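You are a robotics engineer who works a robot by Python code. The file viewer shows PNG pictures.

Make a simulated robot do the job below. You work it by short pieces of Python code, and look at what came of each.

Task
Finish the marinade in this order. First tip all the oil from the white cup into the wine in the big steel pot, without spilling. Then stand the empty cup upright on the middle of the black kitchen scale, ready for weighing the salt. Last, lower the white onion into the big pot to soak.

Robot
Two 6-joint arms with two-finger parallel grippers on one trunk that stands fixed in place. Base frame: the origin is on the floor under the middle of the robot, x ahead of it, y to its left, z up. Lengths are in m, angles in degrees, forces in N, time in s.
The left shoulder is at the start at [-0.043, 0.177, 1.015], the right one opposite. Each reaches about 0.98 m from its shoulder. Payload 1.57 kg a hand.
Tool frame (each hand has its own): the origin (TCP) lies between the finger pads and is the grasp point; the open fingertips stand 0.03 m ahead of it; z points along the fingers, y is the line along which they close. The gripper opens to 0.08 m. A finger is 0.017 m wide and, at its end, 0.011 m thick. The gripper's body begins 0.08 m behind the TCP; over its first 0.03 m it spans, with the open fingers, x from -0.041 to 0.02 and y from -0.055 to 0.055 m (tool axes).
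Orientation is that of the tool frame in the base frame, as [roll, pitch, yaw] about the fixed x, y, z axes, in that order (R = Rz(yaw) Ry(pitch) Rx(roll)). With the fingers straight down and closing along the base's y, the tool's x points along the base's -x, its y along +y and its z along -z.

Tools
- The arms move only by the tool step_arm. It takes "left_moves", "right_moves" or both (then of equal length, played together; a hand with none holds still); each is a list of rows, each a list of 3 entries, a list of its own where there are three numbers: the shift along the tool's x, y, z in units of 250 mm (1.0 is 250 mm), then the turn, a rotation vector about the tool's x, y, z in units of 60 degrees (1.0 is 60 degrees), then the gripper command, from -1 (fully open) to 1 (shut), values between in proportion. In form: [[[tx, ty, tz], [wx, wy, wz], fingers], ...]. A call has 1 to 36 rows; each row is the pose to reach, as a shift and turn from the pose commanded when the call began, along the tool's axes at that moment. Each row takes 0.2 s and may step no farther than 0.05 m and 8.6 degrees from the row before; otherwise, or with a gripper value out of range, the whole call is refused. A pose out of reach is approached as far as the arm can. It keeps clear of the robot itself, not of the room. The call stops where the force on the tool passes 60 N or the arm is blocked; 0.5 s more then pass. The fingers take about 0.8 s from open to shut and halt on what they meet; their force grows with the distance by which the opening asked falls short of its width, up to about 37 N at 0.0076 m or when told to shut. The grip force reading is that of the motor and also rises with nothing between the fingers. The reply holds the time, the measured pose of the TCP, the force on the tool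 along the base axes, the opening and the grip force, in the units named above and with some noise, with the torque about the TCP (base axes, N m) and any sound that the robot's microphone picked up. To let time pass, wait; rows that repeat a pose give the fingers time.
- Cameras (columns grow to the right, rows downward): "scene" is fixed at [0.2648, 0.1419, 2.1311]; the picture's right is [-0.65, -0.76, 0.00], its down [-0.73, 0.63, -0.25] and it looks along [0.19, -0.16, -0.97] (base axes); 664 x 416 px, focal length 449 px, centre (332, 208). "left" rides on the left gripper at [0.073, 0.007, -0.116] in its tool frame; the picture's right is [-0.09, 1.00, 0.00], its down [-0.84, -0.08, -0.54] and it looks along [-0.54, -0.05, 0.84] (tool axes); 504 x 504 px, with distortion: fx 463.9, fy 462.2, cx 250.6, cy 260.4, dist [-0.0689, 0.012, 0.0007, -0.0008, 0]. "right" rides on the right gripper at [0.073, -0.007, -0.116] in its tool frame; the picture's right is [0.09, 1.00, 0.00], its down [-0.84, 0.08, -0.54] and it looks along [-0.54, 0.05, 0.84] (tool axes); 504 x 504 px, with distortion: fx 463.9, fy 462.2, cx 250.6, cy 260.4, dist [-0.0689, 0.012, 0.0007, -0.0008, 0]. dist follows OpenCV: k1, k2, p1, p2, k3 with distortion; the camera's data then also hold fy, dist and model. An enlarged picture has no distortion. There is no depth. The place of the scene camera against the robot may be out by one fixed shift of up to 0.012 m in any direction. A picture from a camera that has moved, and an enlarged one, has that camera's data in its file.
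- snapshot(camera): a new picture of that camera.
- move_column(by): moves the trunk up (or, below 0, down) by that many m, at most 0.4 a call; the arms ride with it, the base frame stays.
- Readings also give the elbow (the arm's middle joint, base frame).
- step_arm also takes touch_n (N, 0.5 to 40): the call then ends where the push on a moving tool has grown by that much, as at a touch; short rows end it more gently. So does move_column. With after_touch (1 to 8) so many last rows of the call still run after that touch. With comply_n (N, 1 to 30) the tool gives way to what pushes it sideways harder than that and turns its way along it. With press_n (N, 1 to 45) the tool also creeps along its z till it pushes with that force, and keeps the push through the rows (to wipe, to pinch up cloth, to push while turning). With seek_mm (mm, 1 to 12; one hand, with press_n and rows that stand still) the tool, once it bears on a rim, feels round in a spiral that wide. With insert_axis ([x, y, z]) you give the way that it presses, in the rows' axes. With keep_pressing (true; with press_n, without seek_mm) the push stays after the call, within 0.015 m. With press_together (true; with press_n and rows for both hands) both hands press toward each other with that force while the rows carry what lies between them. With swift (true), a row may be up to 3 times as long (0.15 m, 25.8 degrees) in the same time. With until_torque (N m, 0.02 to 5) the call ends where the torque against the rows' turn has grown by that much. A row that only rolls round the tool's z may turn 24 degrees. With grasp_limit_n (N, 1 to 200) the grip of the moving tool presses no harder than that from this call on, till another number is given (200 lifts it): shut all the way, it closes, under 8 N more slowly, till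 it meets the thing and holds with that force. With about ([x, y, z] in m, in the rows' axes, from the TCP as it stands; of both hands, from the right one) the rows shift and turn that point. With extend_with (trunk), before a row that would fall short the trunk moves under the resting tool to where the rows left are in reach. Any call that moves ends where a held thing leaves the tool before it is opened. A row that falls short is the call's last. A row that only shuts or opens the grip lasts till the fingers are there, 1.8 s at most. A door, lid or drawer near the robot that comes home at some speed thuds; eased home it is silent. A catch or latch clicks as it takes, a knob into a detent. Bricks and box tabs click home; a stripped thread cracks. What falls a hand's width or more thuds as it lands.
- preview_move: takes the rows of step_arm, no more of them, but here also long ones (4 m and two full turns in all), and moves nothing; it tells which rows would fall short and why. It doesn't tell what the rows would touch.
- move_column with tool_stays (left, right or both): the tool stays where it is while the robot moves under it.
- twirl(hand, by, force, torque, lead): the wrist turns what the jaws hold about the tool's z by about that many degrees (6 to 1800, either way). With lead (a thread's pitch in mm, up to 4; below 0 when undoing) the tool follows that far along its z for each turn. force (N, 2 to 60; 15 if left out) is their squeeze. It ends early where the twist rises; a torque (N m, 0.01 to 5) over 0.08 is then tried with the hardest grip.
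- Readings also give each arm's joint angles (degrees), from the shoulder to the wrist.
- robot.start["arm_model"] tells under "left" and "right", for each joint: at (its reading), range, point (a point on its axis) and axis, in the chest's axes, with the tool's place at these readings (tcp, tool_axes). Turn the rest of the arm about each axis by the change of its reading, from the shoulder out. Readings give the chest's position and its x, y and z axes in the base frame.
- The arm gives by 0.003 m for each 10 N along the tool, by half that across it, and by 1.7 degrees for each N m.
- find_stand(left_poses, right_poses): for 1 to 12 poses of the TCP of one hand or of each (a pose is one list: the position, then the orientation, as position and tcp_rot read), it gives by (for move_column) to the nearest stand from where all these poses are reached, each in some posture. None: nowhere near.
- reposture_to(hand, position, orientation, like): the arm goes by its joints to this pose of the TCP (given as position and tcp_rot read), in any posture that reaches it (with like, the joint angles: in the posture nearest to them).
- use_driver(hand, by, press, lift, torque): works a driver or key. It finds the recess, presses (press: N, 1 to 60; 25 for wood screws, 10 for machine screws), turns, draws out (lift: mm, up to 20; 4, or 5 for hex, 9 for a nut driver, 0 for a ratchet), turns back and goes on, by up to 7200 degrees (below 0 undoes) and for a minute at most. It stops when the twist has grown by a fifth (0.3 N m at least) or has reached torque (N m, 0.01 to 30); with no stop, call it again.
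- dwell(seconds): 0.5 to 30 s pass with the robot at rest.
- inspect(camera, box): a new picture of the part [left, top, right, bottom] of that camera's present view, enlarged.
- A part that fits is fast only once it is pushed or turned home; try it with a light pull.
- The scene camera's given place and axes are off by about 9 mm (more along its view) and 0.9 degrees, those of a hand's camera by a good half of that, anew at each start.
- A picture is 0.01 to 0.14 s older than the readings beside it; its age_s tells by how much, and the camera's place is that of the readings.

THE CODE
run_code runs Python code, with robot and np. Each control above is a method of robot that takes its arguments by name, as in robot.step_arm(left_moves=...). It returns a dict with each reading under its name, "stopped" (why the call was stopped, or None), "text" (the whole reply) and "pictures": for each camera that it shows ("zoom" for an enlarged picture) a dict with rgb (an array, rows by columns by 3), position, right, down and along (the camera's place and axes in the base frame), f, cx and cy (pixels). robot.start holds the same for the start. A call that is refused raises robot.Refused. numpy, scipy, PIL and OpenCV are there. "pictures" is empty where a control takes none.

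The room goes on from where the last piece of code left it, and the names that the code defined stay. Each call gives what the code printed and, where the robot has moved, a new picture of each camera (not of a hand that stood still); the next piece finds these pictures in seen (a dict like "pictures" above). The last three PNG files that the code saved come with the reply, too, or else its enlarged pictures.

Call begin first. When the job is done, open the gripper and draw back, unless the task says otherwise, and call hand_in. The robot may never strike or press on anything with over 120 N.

Request:
begin()

```text
The code runs in /workdir/runs/start0.
time_s: 0.0
left_position: [0.3152, 0.1519, 1.3674]
left_tcp_rot: [179.9, 0.0, -180.0]
left_ft_force: [-0.2, 0.6, 0.4]
left_wrist_torque: [0.02, 0.0, 0.01]
left_gripper_width: 0.0799
left_gripper_force: 0.1
left_joint angles: [-4.8, 3.3, 0.0, 32.3, -0.6, 83.1, 4.8]
left_elbow: [0.0182, 0.1738, 1.3549]
right_position: [0.3114, -0.1602, 1.3659]
right_tcp_rot: [-180.0, 0.0, -179.9]
right_ft_force: [0.4, 0.0, -0.2]
right_wrist_torque: [0.02, -0.02, -0.03]
right_gripper_width: 0.08
right_gripper_force: 0.1
right_joint angles: [-3.3, 2.3, 0.0, 32.5, -0.4, 83.1, 3.4]
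right_elbow: [0.014, -0.1742, 1.3541]
trunk travel left (down, up): [-0.296, 0.032]
chest position: [-0.0735, 0.0005, 1.0186]
chest axes: [[0.9928, -0.0002, -0.1198], [0.0002, 1.0, 0.0], [0.1198, 0.0, 0.9928]]
at 0 s; pictures: scene, right, left
```

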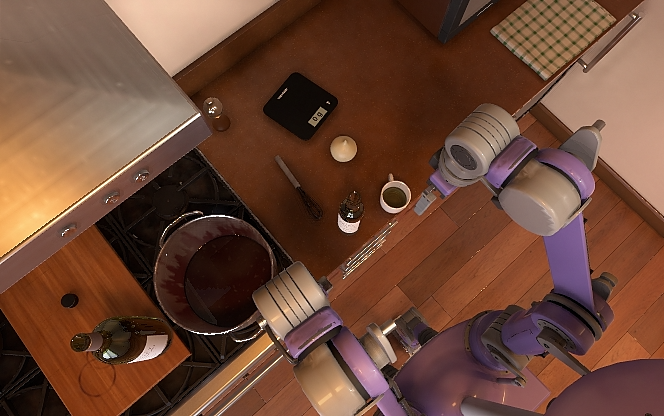

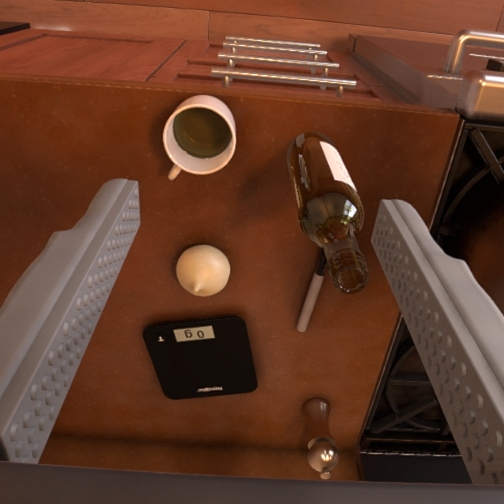

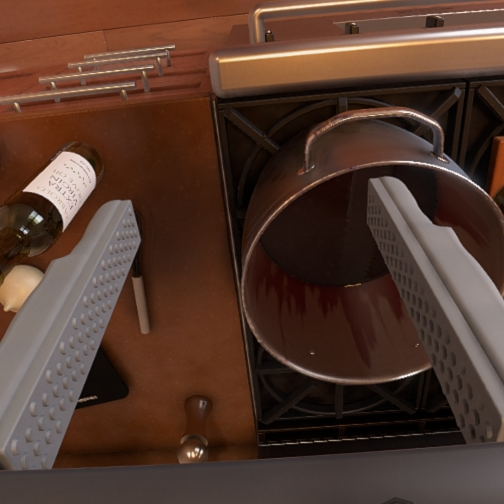

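```python
import json
print(robot.start.keys())
for k,p in robot.start['pictures'].items():
    print(k,{a:b for a,b in p.items() if a!='rgb'})
print(robot.start['arm_model'])
z1=robot.inspect(camera='scene',box=[250,60,450,260])
z2=robot.inspect(camera='scene',box=[130,170,330,370])
z3=robot.inspect(camera='right',box=[130,70,290,230])
```

```text
dict_keys(['stopped', 'text', 'time_s', 'left_position', 'left_tcp_rot', 'left_ft_force', 'left_wrist_torque', 'left_gripper_width', 'left_gripper_force', 'left_joint angles', 'left_elbow', 'right_position', 'right_tcp_rot', 'right_ft_force', 'right_wrist_torque', 'right_gripper_width', 'right_gripper_force', 'right_joint angles', 'right_elbow', 'trunk travel left (down, up)', 'chest position', 'chest axes', 'pictures', 'arm_model'])
scene {'position': array([0.2648, 0.1419, 2.1311]), 'right': array([-0.6505, -0.7595,  0.    ]), 'down': array([-0.735 ,  0.6294, -0.2523]), 'along': array([ 0.1917, -0.1641, -0.9676]), 'f': 449.4, 'cx': 332.0, 'cy': 208.0, 'age_s': 0.09}
right {'position': array([ 0.2395, -0.167 ,  1.483 ]), 'right': array([-0.0916,  0.9958,  0.001 ]), 'down': array([0.8364, 0.0763, 0.5428]), 'along': array([ 0.5404,  0.0507, -0.8399]), 'f': 463.9, 'cx': 250.6, 'cy': 260.4, 'fy': 462.2, 'dist': array([-0.0689,  0.012 ,  0.0007, -0.0008,  0.    ]), 'model': 'radial', 'age_s': 0.111}
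left {'position': array([0.2421, 0.1586, 1.4839]), 'right': array([ 9.110e-02,  9.958e-01, -7.000e-04]), 'down': array([ 0.8369, -0.0762,  0.542 ]), 'along': array([ 0.5398, -0.0499, -0.8403]), 'f': 463.9, 'cx': 250.6, 'cy': 260.4, 'fy': 462.2, 'dist': array([-0.0689,  0.012 ,  0.0007, -0.0008,  0.    ]), 'model': 'radial', 'age_s': 0.115}
{'left': {'at': [-4.83, 3.26, 0.0, 32.26, -0.58, 83.14, 4.85], 'range': [[-129.0, 129.0], [-52.0, 84.0], [0.0, 0.0], [28.0, 167.0], [-164.0, 164.0], [-115.0, 115.0], [-172.0, 172.0]], 'point': [[0.03, 0.1766, -0.1619], [0.03, 0.1766, 0.0], [0.0358, 0.1761, 0.1028], [0.0494, 0.1749, 0.3426], [0.2179, 0.1607, 0.6106], [0.3176, 0.1523, 0.6105], [0.3254, 0.1523, 0.546]], 'axis': [[0.0, 0.0, 1.0], [0.0, 0.0, 0.0], [0.0, 0.0, 0.0], [0.0, 0.0, 0.0], [-0.9965, 0.0841, 0.0], [0.0841, 0.9964, 0.0101], [-0.1199, 0.0001, 0.9928]], 'slides': [False, False, False, False, False, False, False], 'tcp': [0.344, 0.1523, 0.3921], 'tool_axes': [[-0.9928, 0.0002, -0.1199], [0.0002, 1.0, 0.0], [0.1199, -0.0001, -0.9928]]}, 'right': {'at': [-3.33, 2.32, 0.0, 32.5, -0.4, 83.12, 3.37], 'range': [[-129.0, 129.0], [-52.0, 84.0], [0.0, 0.0], [28.0, 167.0], [-164.0, 164.0], [-115.0, 115.0], [-172.0, 172.0]], 'point': [[0.03, -0.1766, -0.1619], [0.03, -0.1766, 0.0], [0.0342, -0.1763, 0.1029], [0.0439, -0.1758, 0.3429], [0.2138, -0.1659, 0.6101], [0.3137, -0.1601, 0.6101], [0.3215, -0.1601, 0.5456]], 'axis': [[0.0, 0.0, -1.0], [0.0, 0.0, 0.0], [0.0, 0.0, 0.0], [0.0, 0.0, 0.0], [0.9983, 0.058, 0.0], [-0.058, 0.9983, -0.007], [0.1199, 0.0, -0.9928]], 'slides': [False, False, False, False, False, False, False], 'tcp': [0.34, -0.1601, 0.3917], 'tool_axes': [[-0.9928, 0.0003, -0.1199], [0.0003, 1.0, 0.0001], [0.1199, 0.0, -0.9928]]}}
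at 0 s; pictures: 002_zoom.png, 003_zoom.png, 004_zoom.png
```

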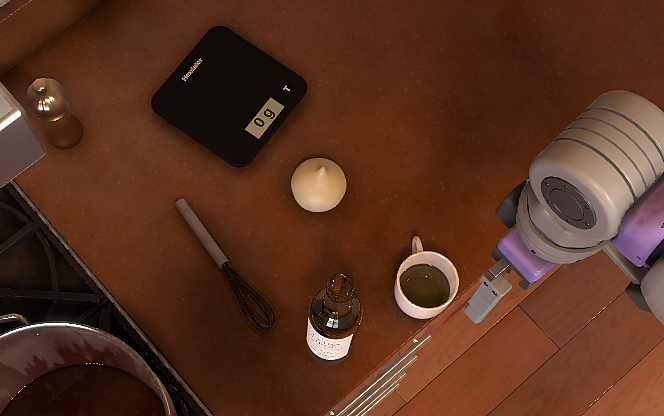

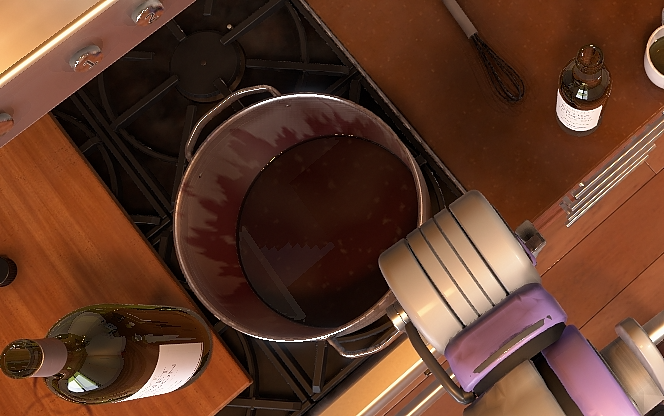

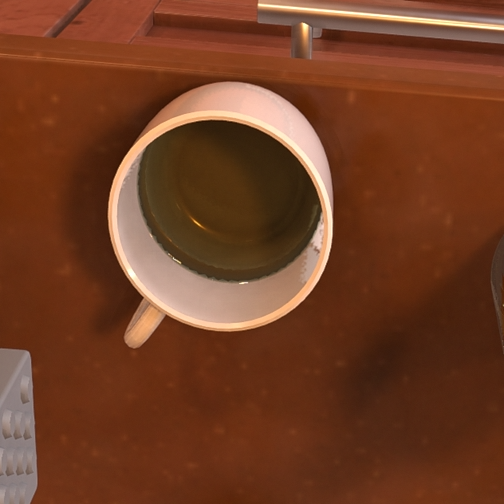

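```python
import cv2
from scipy.spatial.transform import Rotation as Ro
from PIL import Image
np.set_printoptions(precision=4,suppress=True)
def ray(p,u,v):
    if 'dist' in p and p.get('dist') is not None:
        K=np.array([[p['f'],0,p['cx']],[0,p['fy'],p['cy']],[0,0,1]])
        x,y=cv2.undistortPoints(np.array([[[u,v]]],float),K,np.array(p['dist']))[0,0]
    else:
        x=(u-p['cx'])/p['f'];y=(v-p['cy'])/p.get('fy',p['f'])
    d=np.array(p['along'])+x*np.array(p['right'])+y*np.array(p['down'])
    return np.array(p['position']),d/np.linalg.norm(d)
def onz(p,u,v,z):
    o,d=ray(p,u,v);return o+d*(z-o[2])/d[2]
def tri(*obs):
    A=np.zeros((3,3));b=np.zeros(3);rs=[ray(*o) for o in obs]
    for o,d in rs:
        M=np.eye(3)-np.outer(d,d);A+=M;b+=M@o
    X=np.linalg.solve(A,b)
    return X,[round(float(np.linalg.norm(np.cross(X-o,d))),4) for o,d in rs]
def proj(p,X):
    X=np.atleast_2d(X)-np.array(p['position'])
    c=np.stack([X@p['right'],X@p['down'],X@p['along']],1)
    K=np.array([[p['f'],0,p['cx']],[0,p.get('fy',p['f']),p['cy']],[0,0,1]],float)
    d=np.array(p['dist'],float) if p.get('dist') is not None else np.zeros(5)
    return cv2.projectPoints(c,np.zeros(3),np.zeros(3),K,d)[0][:,0]
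S0=robot.start['pictures'];s,r,l=S0['scene'],S0['right'],S0['left']
Z1,Z2,Z3=[z['pictures']['zoom'] for z in (z1,z2,z3)]
for z in (Z1,Z2,Z3):print({a:b for a,b in z.items() if a!='rgb'})
print('cup rim',tri((Z1,427,283),(Z3,220,221)))
print('onion tip',tri((Z1,322,170),(r,197,292),(l,5,309)))
print('onion',tri((Z1,319,184),(r,203,270)))
print('scale disp',tri((Z1,264,118),(r,194,333)))
print('whisk end',tri((Z1,180,201),(r,301,330),(l,145,332)))
print('pepper',tri((Z1,46,98),(r,323,456),(l,193,449)))
print('bottle top',tri((Z1,340,285),(r,350,277)))
print('scale corner',tri((Z1,240,166),(r,243,318)))
print('rail end',tri((r,355,84),(l,135,87)))
print('handle pot',tri((Z2,330,341),(l,443,155)))
```

```text
{'position': array([0.2648, 0.1419, 2.1311]), 'right': array([-0.6505, -0.7595,  0.    ]), 'down': array([-0.735 ,  0.6294, -0.2523]), 'along': array([ 0.1917, -0.1641, -0.9676]), 'f': 934.8, 'cx': 294.6, 'cy': 307.8, 'age_s': 0.09}
{'position': array([0.2648, 0.1419, 2.1311]), 'right': array([-0.6505, -0.7595,  0.    ]), 'down': array([-0.735 ,  0.6294, -0.2523]), 'along': array([ 0.1917, -0.1641, -0.9676]), 'f': 934.8, 'cx': 544.2, 'cy': 79.0, 'age_s': 0.09}
{'position': array([ 0.2395, -0.167 ,  1.483 ]), 'right': array([-0.0916,  0.9958,  0.001 ]), 'down': array([0.8364, 0.0763, 0.5428]), 'along': array([ 0.5404,  0.0507, -0.8399]), 'f': 1427.3, 'cx': 378.9, 'cy': 597.8, 'age_s': 0.111}
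cup rim (array([ 0.4098, -0.2076,  0.971 ]), [0.0018, 0.0018])
onion tip (array([ 0.601 , -0.2012,  1.0054]), [0.0065, 0.0011, 0.0058])
onion (array([ 0.6124, -0.1997,  0.9379]), [0.0002, 0.0002])
scale disp (array([ 0.7406, -0.2094,  0.9288]), [0.001, 0.001])
whisk end (array([ 0.7132, -0.0447,  0.9379]), [0.006, 0.0012, 0.0061])
pepper (array([0.9034, 0.0114, 1.0246]), [0.0066, 0.0037, 0.01])
bottle top (array([ 0.4394, -0.0704,  1.1861]), [0.0005, 0.0005])
scale corner (array([ 0.7066, -0.1362,  0.9259]), [0.0011, 0.0011])
rail end (array([ 0.3638, -0.0119,  0.8286]), [0.0024, 0.0024])
handle pot (array([0.4057, 0.3298, 1.0656]), [0.0042, 0.0042])
at 0 s; pictures: none, as the robot has not moved
```

```python
ST=dict(robot.start)
def upd(r):
    for k,v in r.items():
        if k not in('pictures',): ST[k]=v
    return r
def pose(h):
    return np.array(ST[h+'_position'],float),Ro.from_euler('xyz',ST[h+'_tcp_rot'],degrees=True).as_matrix()
GR={'left':-1.0,'right':-1.0}
def rows_for(h,wps,step=0.03,ang=6.0,g=None,start=None):
    p0,R0=start if start is not None else pose(h)
    g=GR[h] if g is None else g
    rows=[];pp,RR=p0,R0
    for p,R in wps:
        p=np.array(p,float)
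        rv=Ro.from_matrix(RR.T@R).as_rotvec()
        n=max(1,int(np.ceil(max(np.linalg.norm(p-pp)/step,np.degrees(np.linalg.norm(rv))/ang))))
        for i in range(1,n+1):
            t=i/n;pi=pp+(p-pp)*t;Ri=RR@Ro.from_rotvec(rv*t).as_matrix()
            rows.append([list(map(float,R0.T@(pi-p0)/0.25)),list(map(float,np.degrees(Ro.from_matrix(R0.T@Ri).as_rotvec())/60)),float(g)])
        pp,RR=p,R
    return rows
def show(h):
    print(h,'t',ST['time_s'],'pos',ST[h+'_position'],'rot',ST[h+'_tcp_rot'],'F',ST[h+'_ft_force'],'T',ST[h+'_wrist_torque'],'w',ST[h+'_gripper_width'],'gf',ST[h+'_gripper_force'],'q',ST[h+'_joint angles'],'stop',ST['stopped'])
def go(h,wps,step=0.03,ang=6.0,g=None,**kw):
    if g is not None: GR[h]=g
    rows=rows_for(h,wps,step,ang)
    assert len(rows)<=36,len(rows)
    r=upd(robot.step_arm(**{h+'_moves':rows},**kw));show(h)
    for ln in r['text'].split('\n'):
        if any(w in ln.lower() for w in('sound','heard','short','thud','clink')):print(ln)
    return r
def prev(h,wps,step=0.03,ang=6.0):
    r=robot.preview_move(**{h+'_moves':rows_for(h,wps,step,ang)});print(r['text']);return r
def Rz(a):return Ro.from_euler('z',a,degrees=True).as_matrix()
def Ry(a):return Ro.from_euler('y',a,degrees=True).as_matrix()
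def Rx(a):return Ro.from_euler('x',a,degrees=True).as_matrix()
RD=np.diag([-1.,1,-1])
def ori(az,tilt,roll=0): # fingers lean by tilt from straight down toward azimuth az
    return Rz(az)@Ry(-tilt)@RD@Rz(roll)
def eul(R):return Ro.from_matrix(R).as_euler('xyz',degrees=True)
def ik(h,p,R,chest=None):
    cp,ca=chest if chest is not None else (np.array(ST['chest position']),np.array(ST['chest axes']).T)
    pc=ca.T@(np.array(p)-cp);Rc=ca.T@R
    sg=1 if h=='left' else -1
    w=pc-0.22*Rc[:,2]-np.array([0.03,sg*0.1766,0])
    yaw=np.arctan2(w[1],w[0]);r=np.hypot(w[0],w[1])-0.1;z=w[2]
    L1,L2=0.3432,0.317;D=np.hypot(r,z)
    if D>L1+L2 or D<0.03:return None
    ph=np.arctan2(r,z)
    a=ph-np.arccos((L1*L1+D*D-L2*L2)/(2*L1*D));b=ph+np.arccos((L2*L2+D*D-L1*L1)/(2*L2*D))
    M=Rz(-np.degrees(yaw))@Rc
    B=Ry(-90)@RD  # tool with z radial
    out=[]
    e=Ro.from_matrix(M@B.T).as_euler('XYX',degrees=True)
    for q5,q6,q7 in (e,(e[0]+180,-e[1],e[2]+180)):
        wr=lambda x:(x+180)%360-180
        out.append(np.round([sg*np.degrees(yaw),np.degrees(a),np.degrees(b),wr(-sg*q5),q6,wr(-sg*q7)],0))
    return out
for h in('left','right'):print(ik(h,*pose(h)),ST[h+'_joint angles'])
R=ori(80,35);p=np.array([0.40,-0.40,1.06])
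print(ik('right',p,R));prev('right',[([0.36,-0.38,1.25],ori(60,20)),(p,R)])
for (u,v) in [(433,38),(440,42),(400,0),(490,30),(545,80),(617,15)]:print(u,v,onz(s,u,v,0.91))
```

```text
[array([-5.,  3., 32., -1., 83.,  5.]), array([  -5.,    3.,   32.,  179.,  -83., -175.])] [-4.8, 3.3, 0.0, 32.3, -0.6, 83.1, 4.8]
[array([-3.,  2., 33., -0., 83.,  3.]), array([  -3.,    2.,   33.,  180.,  -83., -177.])] [-3.3, 2.3, 0.0, 32.5, -0.4, 83.1, 3.4]
[array([  42.,   19.,   99.,   35.,  103., -120.]), array([  42.,   19.,   99., -145., -103.,   60.])]
every row is in reach
433 38 [ 0.7178 -0.6602  0.91  ]
440 42 [ 0.6933 -0.6668  0.91  ]
400 0 [ 0.8869 -0.6766  0.91  ]
490 30 [ 0.6224 -0.8157  0.91  ]
545 80 [ 0.3912 -0.8169  0.91  ]
617 15 [ 0.3996 -1.1599  0.91  ]
at 0 s; pictures: scene
```

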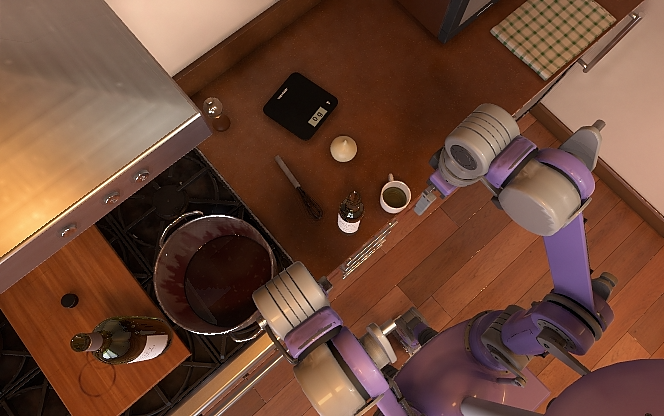

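```python
r1=go('right',[([0.36,-0.38,1.25],ori(60,20)),([0.40,-0.40,1.04],ori(80,38))])
P1=r1['pictures']['right']
print(proj(P1,[0.41,-0.2076,0.95]))
u,v=proj(P1,[0.41,-0.2076,0.95])[0]
Z4=robot.inspect(camera='right',box=[int(u-100),int(v-100),int(u+100),int(v+100)])['pictures']['zoom']
```

```text
right t 4.3 pos [0.3997, -0.4004, 1.0411] rot [-179.9, 38.1, -100.1] F [0.5, 1.2, -0.3] T [0.01, 0.03, -0.01] w 0.08 gf 0.1 q [42.4, 20.8, 0.0, 103.2, 37.3, 105.0, -119.5] stop None
Traceback (most recent call last):
  File "code4", line 3, in <module>
    P1=r1['pictures']['right']
       ~~~~~~~~~~~~~~^^^^^^^^^
KeyError: 'right'
at 4 s; pictures: scene, right
```

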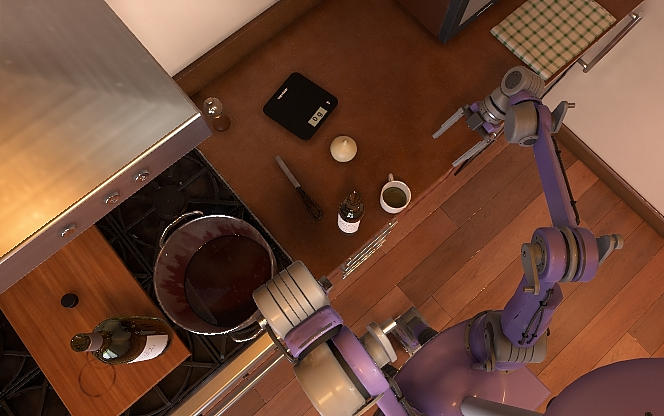

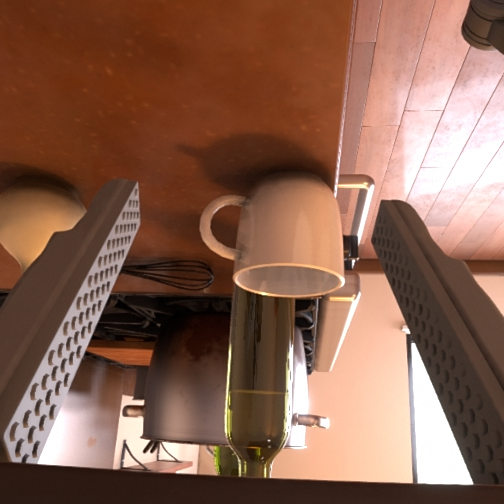

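```python
P1=seen['right'];SC1=seen['scene']
Z4=robot.inspect(camera='right',box=[185,150,365,330])['pictures']['zoom']
Z5=robot.inspect(camera='right',box=[110,270,350,504])['pictures']['zoom']
Z6=robot.inspect(camera='scene',box=[325,130,445,230])['pictures']['zoom']
```

```text
at 4 s; pictures: 009_zoom.png, 010_zoom.png, 011_zoom.png
```

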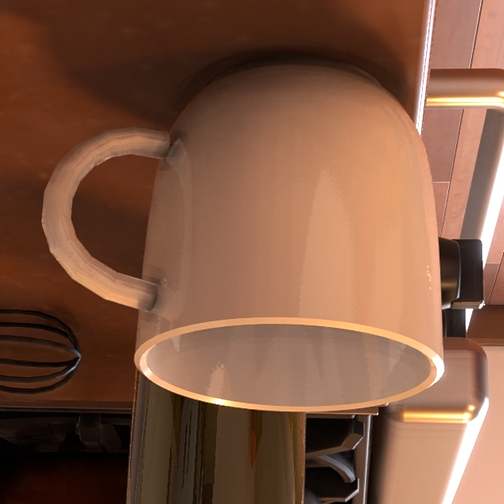

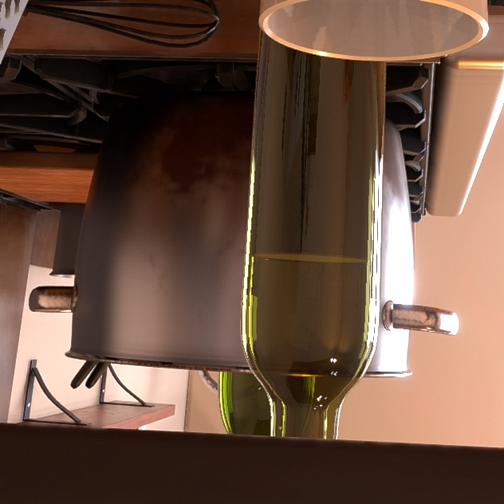

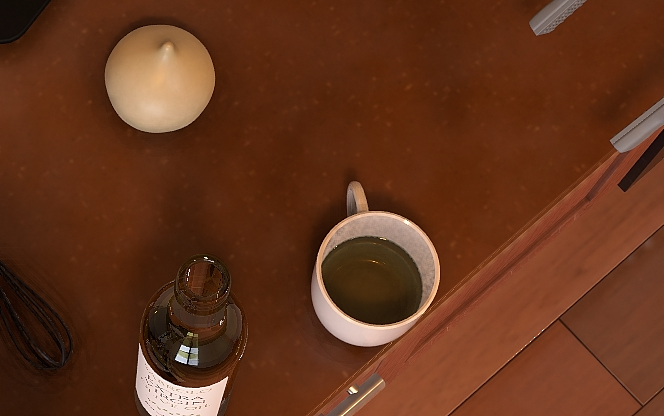

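```python
from scipy.optimize import least_squares
def fitcirc(obs,x0):
    def f(x):
        res=[]
        for p,pts in obs:
            t=np.linspace(0,2*np.pi,1440)
            C=proj(p,np.stack([x[0]+x[3]*np.cos(t),x[1]+x[3]*np.sin(t),x[2]+0*t],1))
            for q in pts:
                d=np.linalg.norm(C-q,axis=1);i=d.argmin();tn=C[(i+1)%1439]-C[i-1];tn/=np.linalg.norm(tn)
                dd=np.array(q)-C[i]
                res.append((tn[0]*dd[1]-tn[1]*dd[0])/p['f']*np.linalg.norm(np.array(x[:3])-p['position']))
        return np.array(res)
    o=least_squares(f,x0,diff_step=1e-4);return o.x,np.abs(o.fun).max()
rim3=[(108,213),(333,228),(215,111),(225,331),(140,136),(302,298)]
rim4=[(134,357),(444,370),(290,318),(288,412)]
rim6=[(316,268),(440,268),(378,211),(378,329)]
print(fitcirc([(Z3,rim3),(Z4,rim4)],[0.41,-0.2,0.98,0.04]))
print(fitcirc([(Z6,rim6),(Z4,rim4)],[0.41,-0.2,0.98,0.04]))
print('handle tip',tri((Z3,131,345),(Z4,43,222)),tri((Z6,355,182),(Z4,43,222)))
print('handle root top',tri((Z3,154,311),(Z4,152,297)))
print('pot',fitcirc([(l,[(241,270),(365,385),(375,160),(262,345),(290,190),(480,193)]),(Z5,[(66,354),(412,375)]),(Z2,[(173,220),(305,94),(290,341),(430,200)])],[0.5,0.26,1.1,0.14]))
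print('pot2',fitcirc([(l,[(241,270),(365,385),(375,160),(262,345),(290,190),(480,193)]),(Z5,[(66,354),(412,375)])],[0.5,0.26,1.1,0.14]))
```

```text
(array([ 0.4018, -0.2062,  0.9942,  0.0397]), np.float64(0.006696597780284916))
(array([ 0.4026, -0.2039,  0.9903,  0.0406]), np.float64(0.006712129518852202))
handle tip (array([ 0.4598, -0.2413,  0.9678]), [0.004, 0.004]) (array([ 0.4609, -0.2392,  0.966 ]), [0.0042, 0.0042])
handle root top (array([ 0.4355, -0.2305,  0.9842]), [0.0068, 0.0068])
pot (array([0.5181, 0.2591, 1.1249, 0.135 ]), np.float64(0.012031453795728574))
pot2 (array([0.5116, 0.2505, 1.1274, 0.1298]), np.float64(0.008083475512285011))
at 4 s; pictures: none, as the robot has not moved
```

```python
V=[(P1,pose('right'))]
def snap(h='right'):
    r=upd(robot.snapshot(camera=h));return r['pictures'][h]
cands=[([0.43,-0.33,1.14],ori(60,5)),([0.46,-0.25,1.17],ori(0,-10)),([0.56,-0.20,1.16],ori(-80,-10)),([0.62,-0.27,1.15],ori(-150,-15))]
for p,R in cands:print(ik('right',p,R)[0])
for i,(p,R) in enumerate(cands):
    go('right',[(p,R)]);P=snap();V.append((P,pose('right')));Image.fromarray(P['rgb']).save(f'v{i}.png')
```

```text
[ 22.   7.  80.   8.  83. -83.]
[ 9. 17. 71. -0. 93. -9.]
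[ 6. 32. 64. 10. 86. 73.]
[ 12.  35.  65.  12.  72. 136.]
right t 6.2 pos [0.4272, -0.3301, 1.1395] rot [-180.0, 4.7, -120.0] F [-0.1, 0.2, 0.2] T [0.0, -0.01, -0.03] w 0.08 gf 0.0 q [22.0, 6.5, 0.0, 79.9, 7.3, 82.9, -82.7] stop None
right t 8.8 pos [0.4634, -0.2501, 1.1703] rot [179.9, -9.9, -179.7] F [-0.3, 0.1, 0.3] T [-0.03, 0.02, 0.04] w 0.08 gf 0.0 q [8.4, 17.4, 0.0, 70.3, -0.5, 92.9, -8.6] stop None
right t 12.0 pos [0.5598, -0.2009, 1.1615] rot [-179.6, -9.9, 99.4] F [-0.7, 0.2, 0.2] T [-0.01, 0.01, 0.01] w 0.08 gf 0.0 q [6.2, 32.6, 0.0, 62.8, 10.3, 86.2, 73.4] stop None
right t 14.9 pos [0.6202, -0.2692, 1.1508] rot [179.8, -15.4, 30.1] F [-0.5, 0.1, 0.2] T [0.01, 0.01, -0.01] w 0.08 gf 0.0 q [12.1, 33.8, 0.0, 65.3, 12.3, 72.0, 135.4] stop None
at 15 s; pictures: scene, right, v1.png, v2.png, v3.png
```

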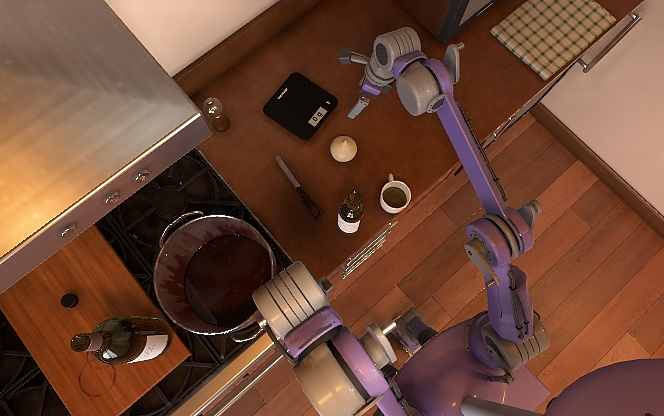

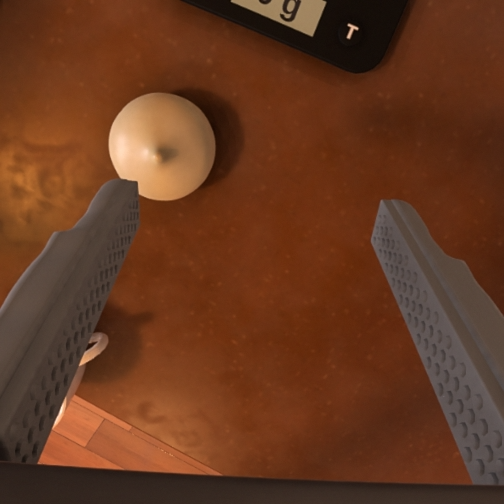

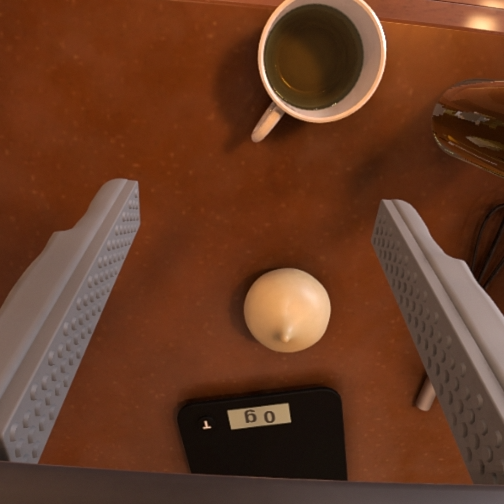

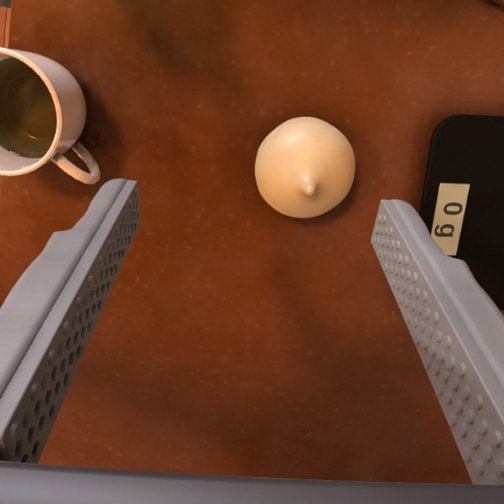

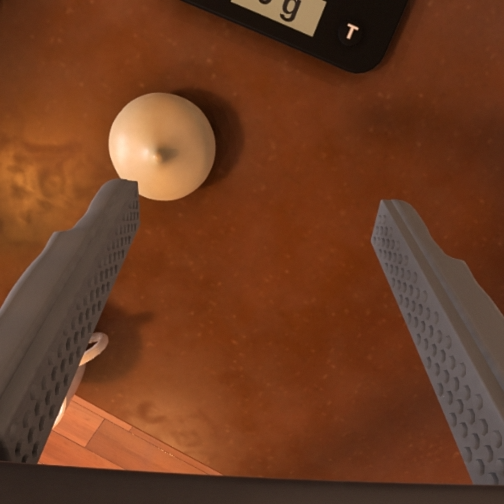

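```python
V.append((seen['right'],pose('right')))
V.append((S0['right'],(np.array(robot.start['right_position']),Ro.from_euler('xyz',robot.start['right_tcp_rot'],degrees=True).as_matrix())))
def corr(P,c):
    Q=dict(P);A=np.stack([P['right'],P['down'],P['along']],1)
    B=A@Ro.from_rotvec(c[3:6]).as_matrix()
    Q['position']=np.array(P['position'])+A@c[:3];Q['right'],Q['down'],Q['along']=B.T
    return Q
xs=np.arange(0.36,0.80,0.0007);ys=np.arange(-0.48,-0.05,0.0007)
GX,GY=np.meshgrid(xs,ys)
fm=np.ones((504,504),np.uint8)
cv2.fillPoly(fm,[np.array([[0,295],[45,225],[100,172],[147,172],[147,235],[50,455],[455,470],[365,245],[372,192],[415,192],[475,255],[504,285],[504,504],[0,504]])],0)
def rect(P,z):
    uv=proj(P,np.stack([GX.ravel(),GY.ravel(),np.full(GX.size,z)],1)).reshape(*GX.shape,2).astype(np.float32)
    im=cv2.remap(P['rgb'],uv[...,0],uv[...,1],cv2.INTER_CUBIC)
    rgb=P['rgb'].astype(float)
    m0=fm*((rgb[...,0]>1.6*rgb[...,1])&(rgb[...,0]>40))
    m=cv2.remap(m0.astype(np.uint8),uv[...,0],uv[...,1],cv2.INTER_NEAREST)
    g=np.log(im.astype(np.float32).sum(2)+10)
    g=cv2.GaussianBlur(g,(0,0),1.2)-cv2.GaussianBlur(g,(0,0),5)
    return g,cv2.erode(m,np.ones((15,15),np.uint8)),im
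def matches(c,z,sr=22,idx=(0,1,2,3,4,6)):
    Rr={i:rect(corr(V[i][0],c),z) for i in idx};M=[];hw=28
    for i in idx:
        for j in idx:
            if j<=i:continue
            n=0
            for yy in range(60,GX.shape[0]-60,36):
                for xx in range(60,GX.shape[1]-60,36):
                    if Rr[i][1][yy-hw:yy+hw+1,xx-hw:xx+hw+1].min()==0 or Rr[j][1][yy-hw:yy+hw+1,xx-hw:xx+hw+1].min()==0:continue
                    cc=cv2.matchTemplate(Rr[j][0][yy-hw-sr:yy+hw+sr+1,xx-hw-sr:xx+hw+sr+1],Rr[i][0][yy-hw:yy+hw+1,xx-hw:xx+hw+1],cv2.TM_CCOEFF_NORMED)
                    _,mx,_,lc=cv2.minMaxLoc(cc)
                    if mx<0.5:continue
                    a=proj(corr(V[i][0],c),[xs[xx],ys[yy],z])[0];b=proj(corr(V[j][0],c),[xs[xx+lc[0]-sr],ys[yy+lc[1]-sr],z])[0]
                    M.append((i,a,j,b));n+=1
            print((i,j,n),end=' ')
    return M
def solve(M,x0):
    def f(x):
        C={i:corr(V[i][0],x[:6]) for i in range(len(V))}
        return np.concatenate([(onz(C[i],*a,x[6])-onz(C[j],*b,x[6]))[:2] for i,a,j,b in M]+[x[:3]*0.3,x[3:6]*0.15])
    o=least_squares(f,x0,loss='soft_l1',f_scale=0.001);return o.x,np.median(np.abs(o.fun))
x=np.array([0,0,0,0,0,0,0.91])
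for it in range(2):
    M=matches(x[:6],x[6]);x,e=solve(M,x);print('\n',len(M),x,e)
CAL=x[:6].copy();ZC=x[6]
```

```text
(0, 1, 18) (0, 2, 17) (0, 3, 5) (0, 4, 12) (0, 6, 9) (1, 2, 18) (1, 3, 17) (1, 4, 19) (1, 6, 19) (2, 3, 19) (2, 4, 34) (2, 6, 29) (3, 4, 34) (3, 6, 16) (4, 6, 21) 
 287 [ 0.0003  0.0036  0.0014  0.0145 -0.0108  0.0061  0.916 ] 0.0007429861870446586
(0, 1, 16) (0, 2, 13) (0, 3, 3) (0, 4, 14) (0, 6, 4) (1, 2, 18) (1, 3, 21) (1, 4, 22) (1, 6, 21) (2, 3, 20) (2, 4, 32) (2, 6, 26) (3, 4, 31) (3, 6, 17) (4, 6, 15) 
 273 [ 0.0003  0.0034  0.0014  0.0139 -0.0109  0.0059  0.9161] 0.0007399633220315505
at 15 s; pictures: none, as the robot has not moved
```

```python
C=lambda P:corr(P,CAL)
v1,v2,v3=C(V[2][0]),C(V[3][0]),C(V[4][0]);r0=C(S0['right']);z3c,z4c,z5c=C(Z3),C(Z4),C(Z5)
print('rim',fitcirc([(z3c,rim3),(z4c,rim4),(v1,[(258,58),(386,56),(322,123)])],[0.41,-0.2,0.98,0.04]))
print('handle tip',tri((z3c,131,345),(z4c,43,222),(v1,254,140),(v2,98,181)))
print('onion tip',tri((v1,286,338),(v2,310,190),(v3,160,155),(r0,197,292)))
X,e=tri((v1,287,310),(v2,305,167),(v3,162,146),(r0,203,270));print('onion c',X,e)
for P,a,b in((v1,(244,310),(331,310)),(v2,(255,167),(356,167)),(v3,(108,146),(216,146))):
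    d1,d2=ray(P,*a)[1],ray(P,*b)[1];print(2*np.linalg.norm(X-P['position'])*np.sin(np.arccos(d1@d2)/2))
print('T',tri((v1,207,425),(v3,351,32),(r0,161,339)))
print('disp corner',tri((v1,227,410),(v3,326,2),(v2,457,256)),tri((v1,289,403),(v2,469,184),(r0,212,326)))
cr=fitcirc([(z3c,rim3),(z4c,rim4),(v1,[(258,58),(386,56),(322,123)])],[0.41,-0.2,0.98,0.04])[0]
for P,pts in((v1,[(257,136),(277,109),(266,123)]),(z3c,[(134,340),(154,311)])):
    for q,z in zip(pts,(0.962,0.982,0.98)):
        X=onz(P,*q,z);print(X,np.degrees(np.arctan2(X[1]-cr[1],X[0]-cr[0])),np.hypot(*(X-cr[:3])[:2]))
az=np.radians(-31)
def onplane(P,u,v,p0,n):
    o,d=ray(P,u,v);return o+d*((np.array(p0)-o)@n)/(d@n)
n=np.array([-np.sin(az),np.cos(az),0]);hh=np.array([np.cos(az),np.sin(az),0])
for q in[(168,143),(130,140),(95,153),(66,185),(56,220),(64,252),(95,280),(130,292),(153,297)]:
    X=onplane(z4c,*q,cr[:3],n);print(q,round((X-cr[:3])@hh,4),round(X[2],4))
```

```text
rim (array([ 0.4009, -0.2116,  0.9934,  0.0393]), np.float64(0.001693126445955202))
handle tip (array([ 0.4591, -0.2471,  0.9672]), [0.0004, 0.0013, 0.0011, 0.001])
onion tip (array([ 0.603 , -0.2118,  0.9923]), [0.0007, 0.0013, 0.0026, 0.0026])
onion c [ 0.6025 -0.2064  0.9438] [0.0012, 0.001, 0.0007, 0.0005]
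0.07471179567768423
0.07445434597209796
0.07512281149103273
T (array([ 0.7404, -0.2702,  0.9391]), [0.0006, 0.0016, 0.0013])
disp corner (array([ 0.7572, -0.2501,  0.9044]), [0.0055, 0.0039, 0.0075]) (array([ 0.7495, -0.189 ,  0.8919]), [0.0062, 0.0054, 0.0042])
[ 0.457  -0.2461  0.962 ] -31.669267819367516 0.06584560223392022
[ 0.436  -0.2352  0.982 ] -33.995561806313624 0.04234970427678685
[ 0.4458 -0.2415  0.98  ] -33.70470123025228 0.053911202360218916
[ 0.4596 -0.2467  0.962 ] -30.92488118874709 0.06836233910044348
[ 0.4393 -0.2361  0.982 ] -32.66426384239646 0.04555186666447732
(168, 143) 0.0353 0.9373
(130, 140) 0.0459 0.9392
(95, 153) 0.055 0.9453
(66, 185) 0.0618 0.956
(56, 220) 0.0635 0.9659
(64, 252) 0.0607 0.9737
(95, 280) 0.0521 0.9793
(130, 292) 0.0428 0.9805
(153, 297) 0.0366 0.9805
at 15 s; pictures: none, as the robot has not moved
```

```python
CUP=np.array([0.401,-0.2116,0.916]);HAZ=-32
L0=S0['left']
for p,R in[([0.30,0.36,1.40],ori(0,25)),([0.33,0.42,1.40],ori(-20,55))]:print(ik('left',p,R)[0])
go('left',[([0.30,0.36,1.38],ori(-10,15))]);L1=snap('left');Image.fromarray(L1['rgb']).save('l1.png')
go('left',[([0.33,0.42,1.38],ori(-20,55))]);L2=snap('left')
```

```text
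[ 46.  -2.  33.  24.  68. -50.]
[ 65.  -3.  53.  61.  84. -90.]
left t 16.8 pos [0.2993, 0.3633, 1.3781] rot [-179.5, 15.1, 169.9] F [1.1, 0.9, 0.9] T [-0.03, -0.01, -0.03] w 0.0799 gf 0.0 q [42.7, 2.7, 0.0, 33.8, 17.3, 76.4, -55.0] stop None
left t 18.5 pos [0.3288, 0.4161, 1.3819] rot [178.8, 55.0, 159.0] F [-0.5, 0.9, 0.3] T [-0.01, -0.03, -0.04] w 0.0799 gf 0.0 q [64.5, -5.6, 0.0, 57.1, 61.2, 83.6, -90.0] stop None
at 19 s; pictures: scene, left, l1.png
```

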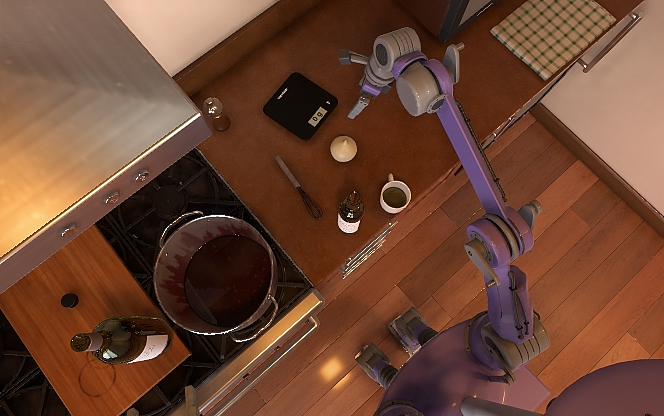

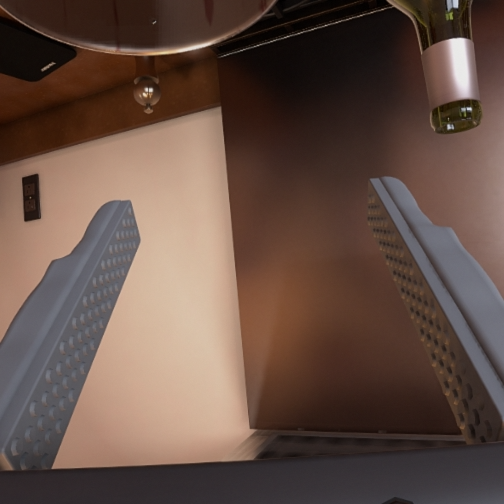

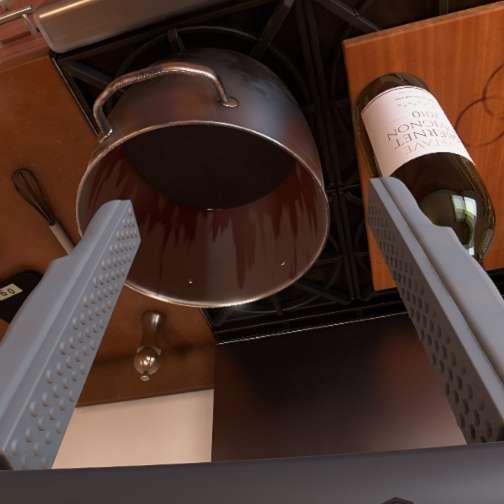

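```python
Z7=robot.inspect(camera='scene',box=[130,190,330,350])['pictures']['zoom']
pl0=[(241,270),(365,385),(375,160),(262,345),(290,190),(480,193)]
pl1=[(77,215),(200,121),(330,215),(210,307),(300,278),(110,151),(290,148)]
print(fitcirc([(L0,pl0),(L1,pl1),(z5c,[(66,354),(412,375)])],[0.51,0.255,1.125,0.13]))
print('wall corner x',tri((L1,214,390),(L2,220,106)))
o,d=ray(L2,251,429)
for X in(0.95,1.0,1.05):print('hood underside',o+d*(X-o[0])/d[0])
print('wine bottle top',tri((L2,456,118),(s,78,343)))
for z in (1.55,1.6,1.65):print(onz(s,211,134,z),onz(s,0,292,z))
for z in (0.95,0.97,0.99,1.01):
    pts=np.array([onz(L1,*q,z) for q in[(210,210),(150,192),(275,188)]]+[onz(L0,*q,z) for q in[(350,287),(290,275),(265,250)]])
    print(z,np.hypot(pts[:,0]-0.512,pts[:,1]-0.25))
```

```text
(array([0.5225, 0.2558, 1.1188, 0.1337]), np.float64(0.0058182097881486015))
wall corner x (array([0.9998, 0.1022, 1.0494]), [0.0041, 0.0041])
hood underside [0.95   0.1282 1.6502]
hood underside [1.     0.1054 1.6676]
hood underside [1.05   0.0825 1.685 ]
wine bottle top (array([0.5335, 0.4953, 1.2975]), [0.0088, 0.0088])
[0.5709 0.1022 1.55  ] [0.5711 0.4366 1.55  ]
[0.5446 0.1056 1.6   ] [0.5447 0.4112 1.6   ]
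[0.5183 0.109  1.65  ] [0.5184 0.3859 1.65  ]
0.95 [0.1285 0.1248 0.13   0.1318 0.1242 0.1176]
0.97 [0.1107 0.1094 0.1184 0.1165 0.1135 0.1117]
0.99 [0.093  0.0947 0.108  0.1012 0.1036 0.1068]
1.01 [0.0754 0.0809 0.0991 0.086  0.0947 0.1032]
at 19 s; pictures: 026_zoom.png
```

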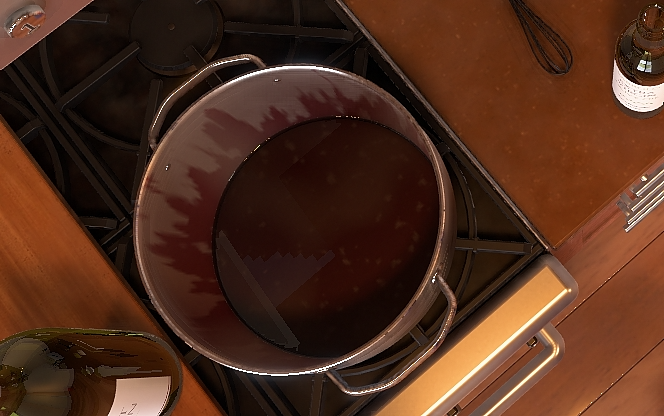

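```python
POT=np.array([0.52,0.255]);PR=0.133;PZ=1.122
def grasp_cf(th,tip=(0.049,0.022),camtop=True):
    t=np.radians(th);z=-np.array([np.sin(t),0,np.cos(t)]);x=np.array([-np.cos(t),0,np.sin(t)])*(1 if camtop else -1)
    return np.array([tip[0],0,tip[1]])-0.03*z,np.stack([x,np.cross(z,x),z],1)
HP=[[x,y,z] for x in(-0.041,0.02) for y in(-0.055,0,0.055) for z in(-0.08,-0.11)]+[[x,y,z] for x in(-0.045,0,0.045) for y in(-0.055,0,0.055) for z in(-0.14,-0.17,-0.2,-0.23,-0.26)]+[[x,y,z] for x in(0.05,0.1) for y in(-0.03,0.02) for z in(-0.1,-0.14)]+[[x,y,z] for x in(-0.02,0.015) for y in(-0.025,0.025) for z in(0,-0.03,-0.06)]
HP=np.array(HP)
tt=np.linspace(0,2*np.pi,16,endpoint=False)
CP=np.array([[0.04*np.cos(t),0.04*np.sin(t),z] for t in tt for z in(0,0.078)])
def potclear(X):
    r=np.hypot(X[:,0]-POT[0],X[:,1]-POT[1]);dz=np.maximum(X[:,2]-PZ,0)
    return np.hypot(r-PR,dz).min()
def pourpose(G,beta,alpha,phi,lip):
    Rc=Rz(alpha)@Ry(phi)@Rz(-beta);L=Rz(beta)@np.array([0.0395,0,0.0774])
    o=np.array(lip)-Rc@L
    return o+Rc@G[0],Rc@G[1],o,Rc
def reachD(p,R):
    cp,ca=np.array(ST['chest position']),np.array(ST['chest axes']).T
    w=ca.T@(p-0.22*R[:,2]-cp)-np.array([0.03,-0.1766,0]);return np.hypot(np.hypot(w[0],w[1])-0.1,w[2])
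res=[]
for th in(28,50):
    G=grasp_cf(th)
    for beta in(-165,-150,-135,-120,-105,-90,90,105,120,135,150,165):
        for alpha in range(-180,180,15):
            for lz in(1.12,1.14,1.16):
                lip=[0.50,0.24,lz];D=0;cl=1;q6=0;q6m=200
                for phi in(25,50,75,100,120):
                    p,R,o,Rc=pourpose(G,beta,alpha,phi,lip)
                    D=max(D,reachD(p,R))
                    if D>0.64:break
                    cl=min(cl,potclear(HP@R.T+p),potclear(CP@Rc.T+o));q=ik('right',p,R)[0];q6=max(q6,q[4]);q6m=min(q6m,q[4])
                if D<=0.64 and q6<110:res.append((th,lz,round(cl,3),beta,alpha,round(D,3),q6m,q6))
for th in(28,50):
    for lz in(1.12,1.14,1.16):
        for r_ in sorted([r_ for r_ in res if r_[0]==th and r_[1]==lz],key=lambda r:-r[2])[:5]:print([float(a) for a in r_])
for th in(20,25,28,32):
    G=grasp_cf(th);print(th,ik('right',CUP+Rz(HAZ)@G[0],Rz(HAZ)@G[1])[0])
```

```text
[28.0, 1.12, 0.007, 150.0, -45.0, 0.627, 72.0, 105.0]
[28.0, 1.12, 0.006, -150.0, 120.0, 0.625, 71.0, 107.0]
[28.0, 1.12, 0.006, 120.0, -60.0, 0.55, 57.0, 79.0]
[28.0, 1.12, 0.004, -120.0, 135.0, 0.551, 59.0, 80.0]
[28.0, 1.12, 0.004, -120.0, 150.0, 0.572, 51.0, 62.0]
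[28.0, 1.14, 0.011, -135.0, 120.0, 0.596, 65.0, 102.0]
[28.0, 1.14, 0.011, 135.0, -45.0, 0.599, 66.0, 100.0]
[28.0, 1.14, 0.011, 150.0, -45.0, 0.638, 72.0, 105.0]
[28.0, 1.14, 0.01, -120.0, 135.0, 0.563, 59.0, 80.0]
[28.0, 1.14, 0.01, 105.0, -30.0, 0.581, 68.0, 105.0]
[28.0, 1.16, 0.021, 135.0, -60.0, 0.609, 61.0, 84.0]
[28.0, 1.16, 0.02, 120.0, -45.0, 0.575, 61.0, 95.0]
[28.0, 1.16, 0.02, 135.0, -75.0, 0.633, 53.0, 68.0]
[28.0, 1.16, 0.02, 135.0, -45.0, 0.61, 66.0, 99.0]
[28.0, 1.16, 0.018, -135.0, 120.0, 0.607, 65.0, 102.0]
[50.0, 1.12, 0.013, -150.0, 120.0, 0.609, 62.0, 97.0]
[50.0, 1.12, 0.013, 150.0, -45.0, 0.612, 63.0, 92.0]
[50.0, 1.12, 0.01, -135.0, 105.0, 0.601, 49.0, 103.0]
[50.0, 1.12, 0.01, 135.0, -45.0, 0.551, 52.0, 84.0]
[50.0, 1.12, 0.009, -135.0, 120.0, 0.548, 53.0, 88.0]
[50.0, 1.14, 0.019, -150.0, 120.0, 0.62, 62.0, 97.0]
[50.0, 1.14, 0.019, 150.0, -45.0, 0.623, 63.0, 92.0]
[50.0, 1.14, 0.016, -150.0, 135.0, 0.623, 61.0, 82.0]
[50.0, 1.14, 0.016, 150.0, -60.0, 0.621, 59.0, 77.0]
[50.0, 1.14, 0.014, -135.0, 105.0, 0.609, 49.0, 103.0]
[50.0, 1.16, 0.027, -150.0, 135.0, 0.636, 61.0, 82.0]
[50.0, 1.16, 0.026, -135.0, 135.0, 0.576, 50.0, 72.0]
[50.0, 1.16, 0.026, -135.0, 150.0, 0.619, 42.0, 69.0]
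[50.0, 1.16, 0.026, 135.0, -75.0, 0.616, 39.0, 74.0]
[50.0, 1.16, 0.026, 135.0, -60.0, 0.574, 48.0, 67.0]
20 [ 11.  24. 106.   8. 102.  21.]
25 [ 12.  28. 106.  10. 107.  21.]
28 [ 12.  30. 105.  11. 110.  21.]
32 [ 13.  33. 105.  12. 113.  21.]
at 19 s; pictures: none, as the robot has not moved
```

```python
import itertools,time
t0=time.time();res=[]
rad=np.arctan2(0.255+0.177,0.52+0.043)
lips=[POT]+[POT+0.045*np.array([np.cos(a),np.sin(a)]) for a in np.radians(np.arange(0,360,60)+38)]
for th,ct in itertools.product((28,45,60),(True,False)):
    G=grasp_cf(th,camtop=ct);best=[]
    for beta in(90,110,130,150,170):
        for alpha in range(-150,30,15):
            for lp in lips:
                zs=[];ok=True;qs=[]
                for phi in(30,60,90,120):
                    p,R,o,Rc=pourpose(G,beta,alpha,phi,[*lp,0])
                    X=np.vstack([HP@R.T+p,CP@Rc.T+o]);dr=np.abs(np.hypot(X[:,0]-POT[0],X[:,1]-POT[1])-PR)
                    m=dr<0.04
                    z=max(1.10,(PZ+0.025-X[m,2]).max()) if m.any() else 1.10
                    p=p+[0,0,z];zs.append(z)
                    if reachD(p,R)>0.635:ok=False;break
                if ok:best.append((round(np.mean(zs),3),beta,alpha,lp.round(3).tolist(),np.round(zs,3).tolist()))
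    best.sort(key=lambda r:r[0])
    for b in best[:3]:
        print(th,ct,b,[ik('right',*pourpose(G,b[1],b[2],ph,[*b[3],z])[:2])[0].tolist() for ph,z in((30,b[4][0]),(120,b[4][3]))])
print(time.time()-t0)
```

```text
28 True (np.float64(1.119), 130, -105, [0.526, 0.21], [1.1, 1.1, 1.109, 1.167]) [[-48.0, 40.0, 73.0, -20.0, 67.0, -68.0], [-30.0, 3.0, 109.0, 121.0, 28.0, -166.0]]
28 True (np.float64(1.119), 130, -90, [0.526, 0.21], [1.1, 1.1, 1.109, 1.167]) [[-47.0, 31.0, 79.0, -14.0, 63.0, -85.0], [-22.0, 8.0, 107.0, 107.0, 49.0, -150.0]]
28 True (np.float64(1.119), 130, -60, [0.562, 0.238], [1.1, 1.1, 1.109, 1.167]) [[-42.0, 30.0, 79.0, 2.0, 62.0, -124.0], [-16.0, 32.0, 94.0, 99.0, 84.0, -140.0]]
28 False (np.float64(1.105), 150, -75, [0.526, 0.21], [1.1, 1.1, 1.1, 1.119]) [[-46.0, 38.0, 71.0, -8.0, 71.0, 95.0], [-15.0, 23.0, 103.0, 95.0, 77.0, 56.0]]
28 False (np.float64(1.113), 150, -60, [0.526, 0.21], [1.132, 1.1, 1.1, 1.119]) [[-45.0, 33.0, 68.0, -3.0, 71.0, 78.0], [-13.0, 34.0, 96.0, 93.0, 93.0, 58.0]]
28 False (np.float64(1.113), 150, -45, [0.526, 0.21], [1.132, 1.1, 1.1, 1.119]) [[-43.0, 28.0, 71.0, 1.0, 72.0, 60.0], [-14.0, 48.0, 85.0, 92.0, 108.0, 59.0]]
45 True (np.float64(1.108), 130, -90, [0.526, 0.21], [1.126, 1.1, 1.1, 1.105]) [[-54.0, 34.0, 77.0, -35.0, 70.0, -71.0], [-27.0, 3.0, 110.0, 93.0, 30.0, -140.0]]
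45 True (np.float64(1.108), 130, -45, [0.562, 0.238], [1.126, 1.1, 1.1, 1.105]) [[-44.0, 18.0, 85.0, -7.0, 52.0, -131.0], [-14.0, 35.0, 93.0, 86.0, 88.0, -138.0]]
45 True (np.float64(1.11), 150, -60, [0.526, 0.21], [1.139, 1.1, 1.1, 1.1]) [[-52.0, 31.0, 72.0, -24.0, 71.0, -88.0], [-14.0, 26.0, 92.0, 79.0, 84.0, -122.0]]
45 False (np.float64(1.105), 130, -60, [0.562, 0.238], [1.1, 1.1, 1.1, 1.121]) [[-48.0, 24.0, 87.0, -20.0, 55.0, 73.0], [-17.0, 23.0, 98.0, 88.0, 70.0, 42.0]]
45 False (np.float64(1.105), 130, -45, [0.562, 0.238], [1.1, 1.1, 1.1, 1.121]) [[-44.0, 18.0, 89.0, -7.0, 52.0, 49.0], [-14.0, 35.0, 91.0, 86.0, 87.0, 42.0]]
45 False (np.float64(1.109), 150, -60, [0.526, 0.21], [1.137, 1.1, 1.1, 1.1]) [[-52.0, 30.0, 73.0, -24.0, 71.0, 92.0], [-14.0, 26.0, 92.0, 79.0, 84.0, 58.0]]
60 True (np.float64(1.11), 130, -90, [0.526, 0.21], [1.138, 1.1, 1.1, 1.1]) [[-58.0, 39.0, 78.0, -50.0, 79.0, -63.0], [-33.0, -1.0, 103.0, 55.0, 15.0, -104.0]]
60 True (np.float64(1.11), 130, -60, [0.562, 0.238], [1.14, 1.1, 1.1, 1.1]) [[-54.0, 22.0, 88.0, -41.0, 56.0, -91.0], [-19.0, 16.0, 97.0, 76.0, 57.0, -132.0]]
60 True (np.float64(1.11), 130, -45, [0.562, 0.238], [1.138, 1.1, 1.1, 1.1]) [[-49.0, 13.0, 91.0, -29.0, 46.0, -113.0], [-16.0, 26.0, 92.0, 76.0, 75.0, -136.0]]
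60 False (np.float64(1.109), 130, -90, [0.526, 0.21], [1.135, 1.1, 1.1, 1.1]) [[-58.0, 39.0, 79.0, -50.0, 79.0, 117.0], [-33.0, -1.0, 103.0, 55.0, 15.0, 76.0]]
60 False (np.float64(1.109), 130, -60, [0.562, 0.238], [1.135, 1.1, 1.1, 1.1]) [[-54.0, 22.0, 89.0, -41.0, 56.0, 89.0], [-19.0, 16.0, 97.0, 76.0, 57.0, 48.0]]
60 False (np.float64(1.109), 130, -45, [0.562, 0.238], [1.135, 1.1, 1.1, 1.1]) [[-49.0, 13.0, 92.0, -29.0, 46.0, 67.0], [-16.0, 26.0, 92.0, 76.0, 75.0, 44.0]]
1.6266145706176758
at 19 s; pictures: none, as the robot has not moved
```

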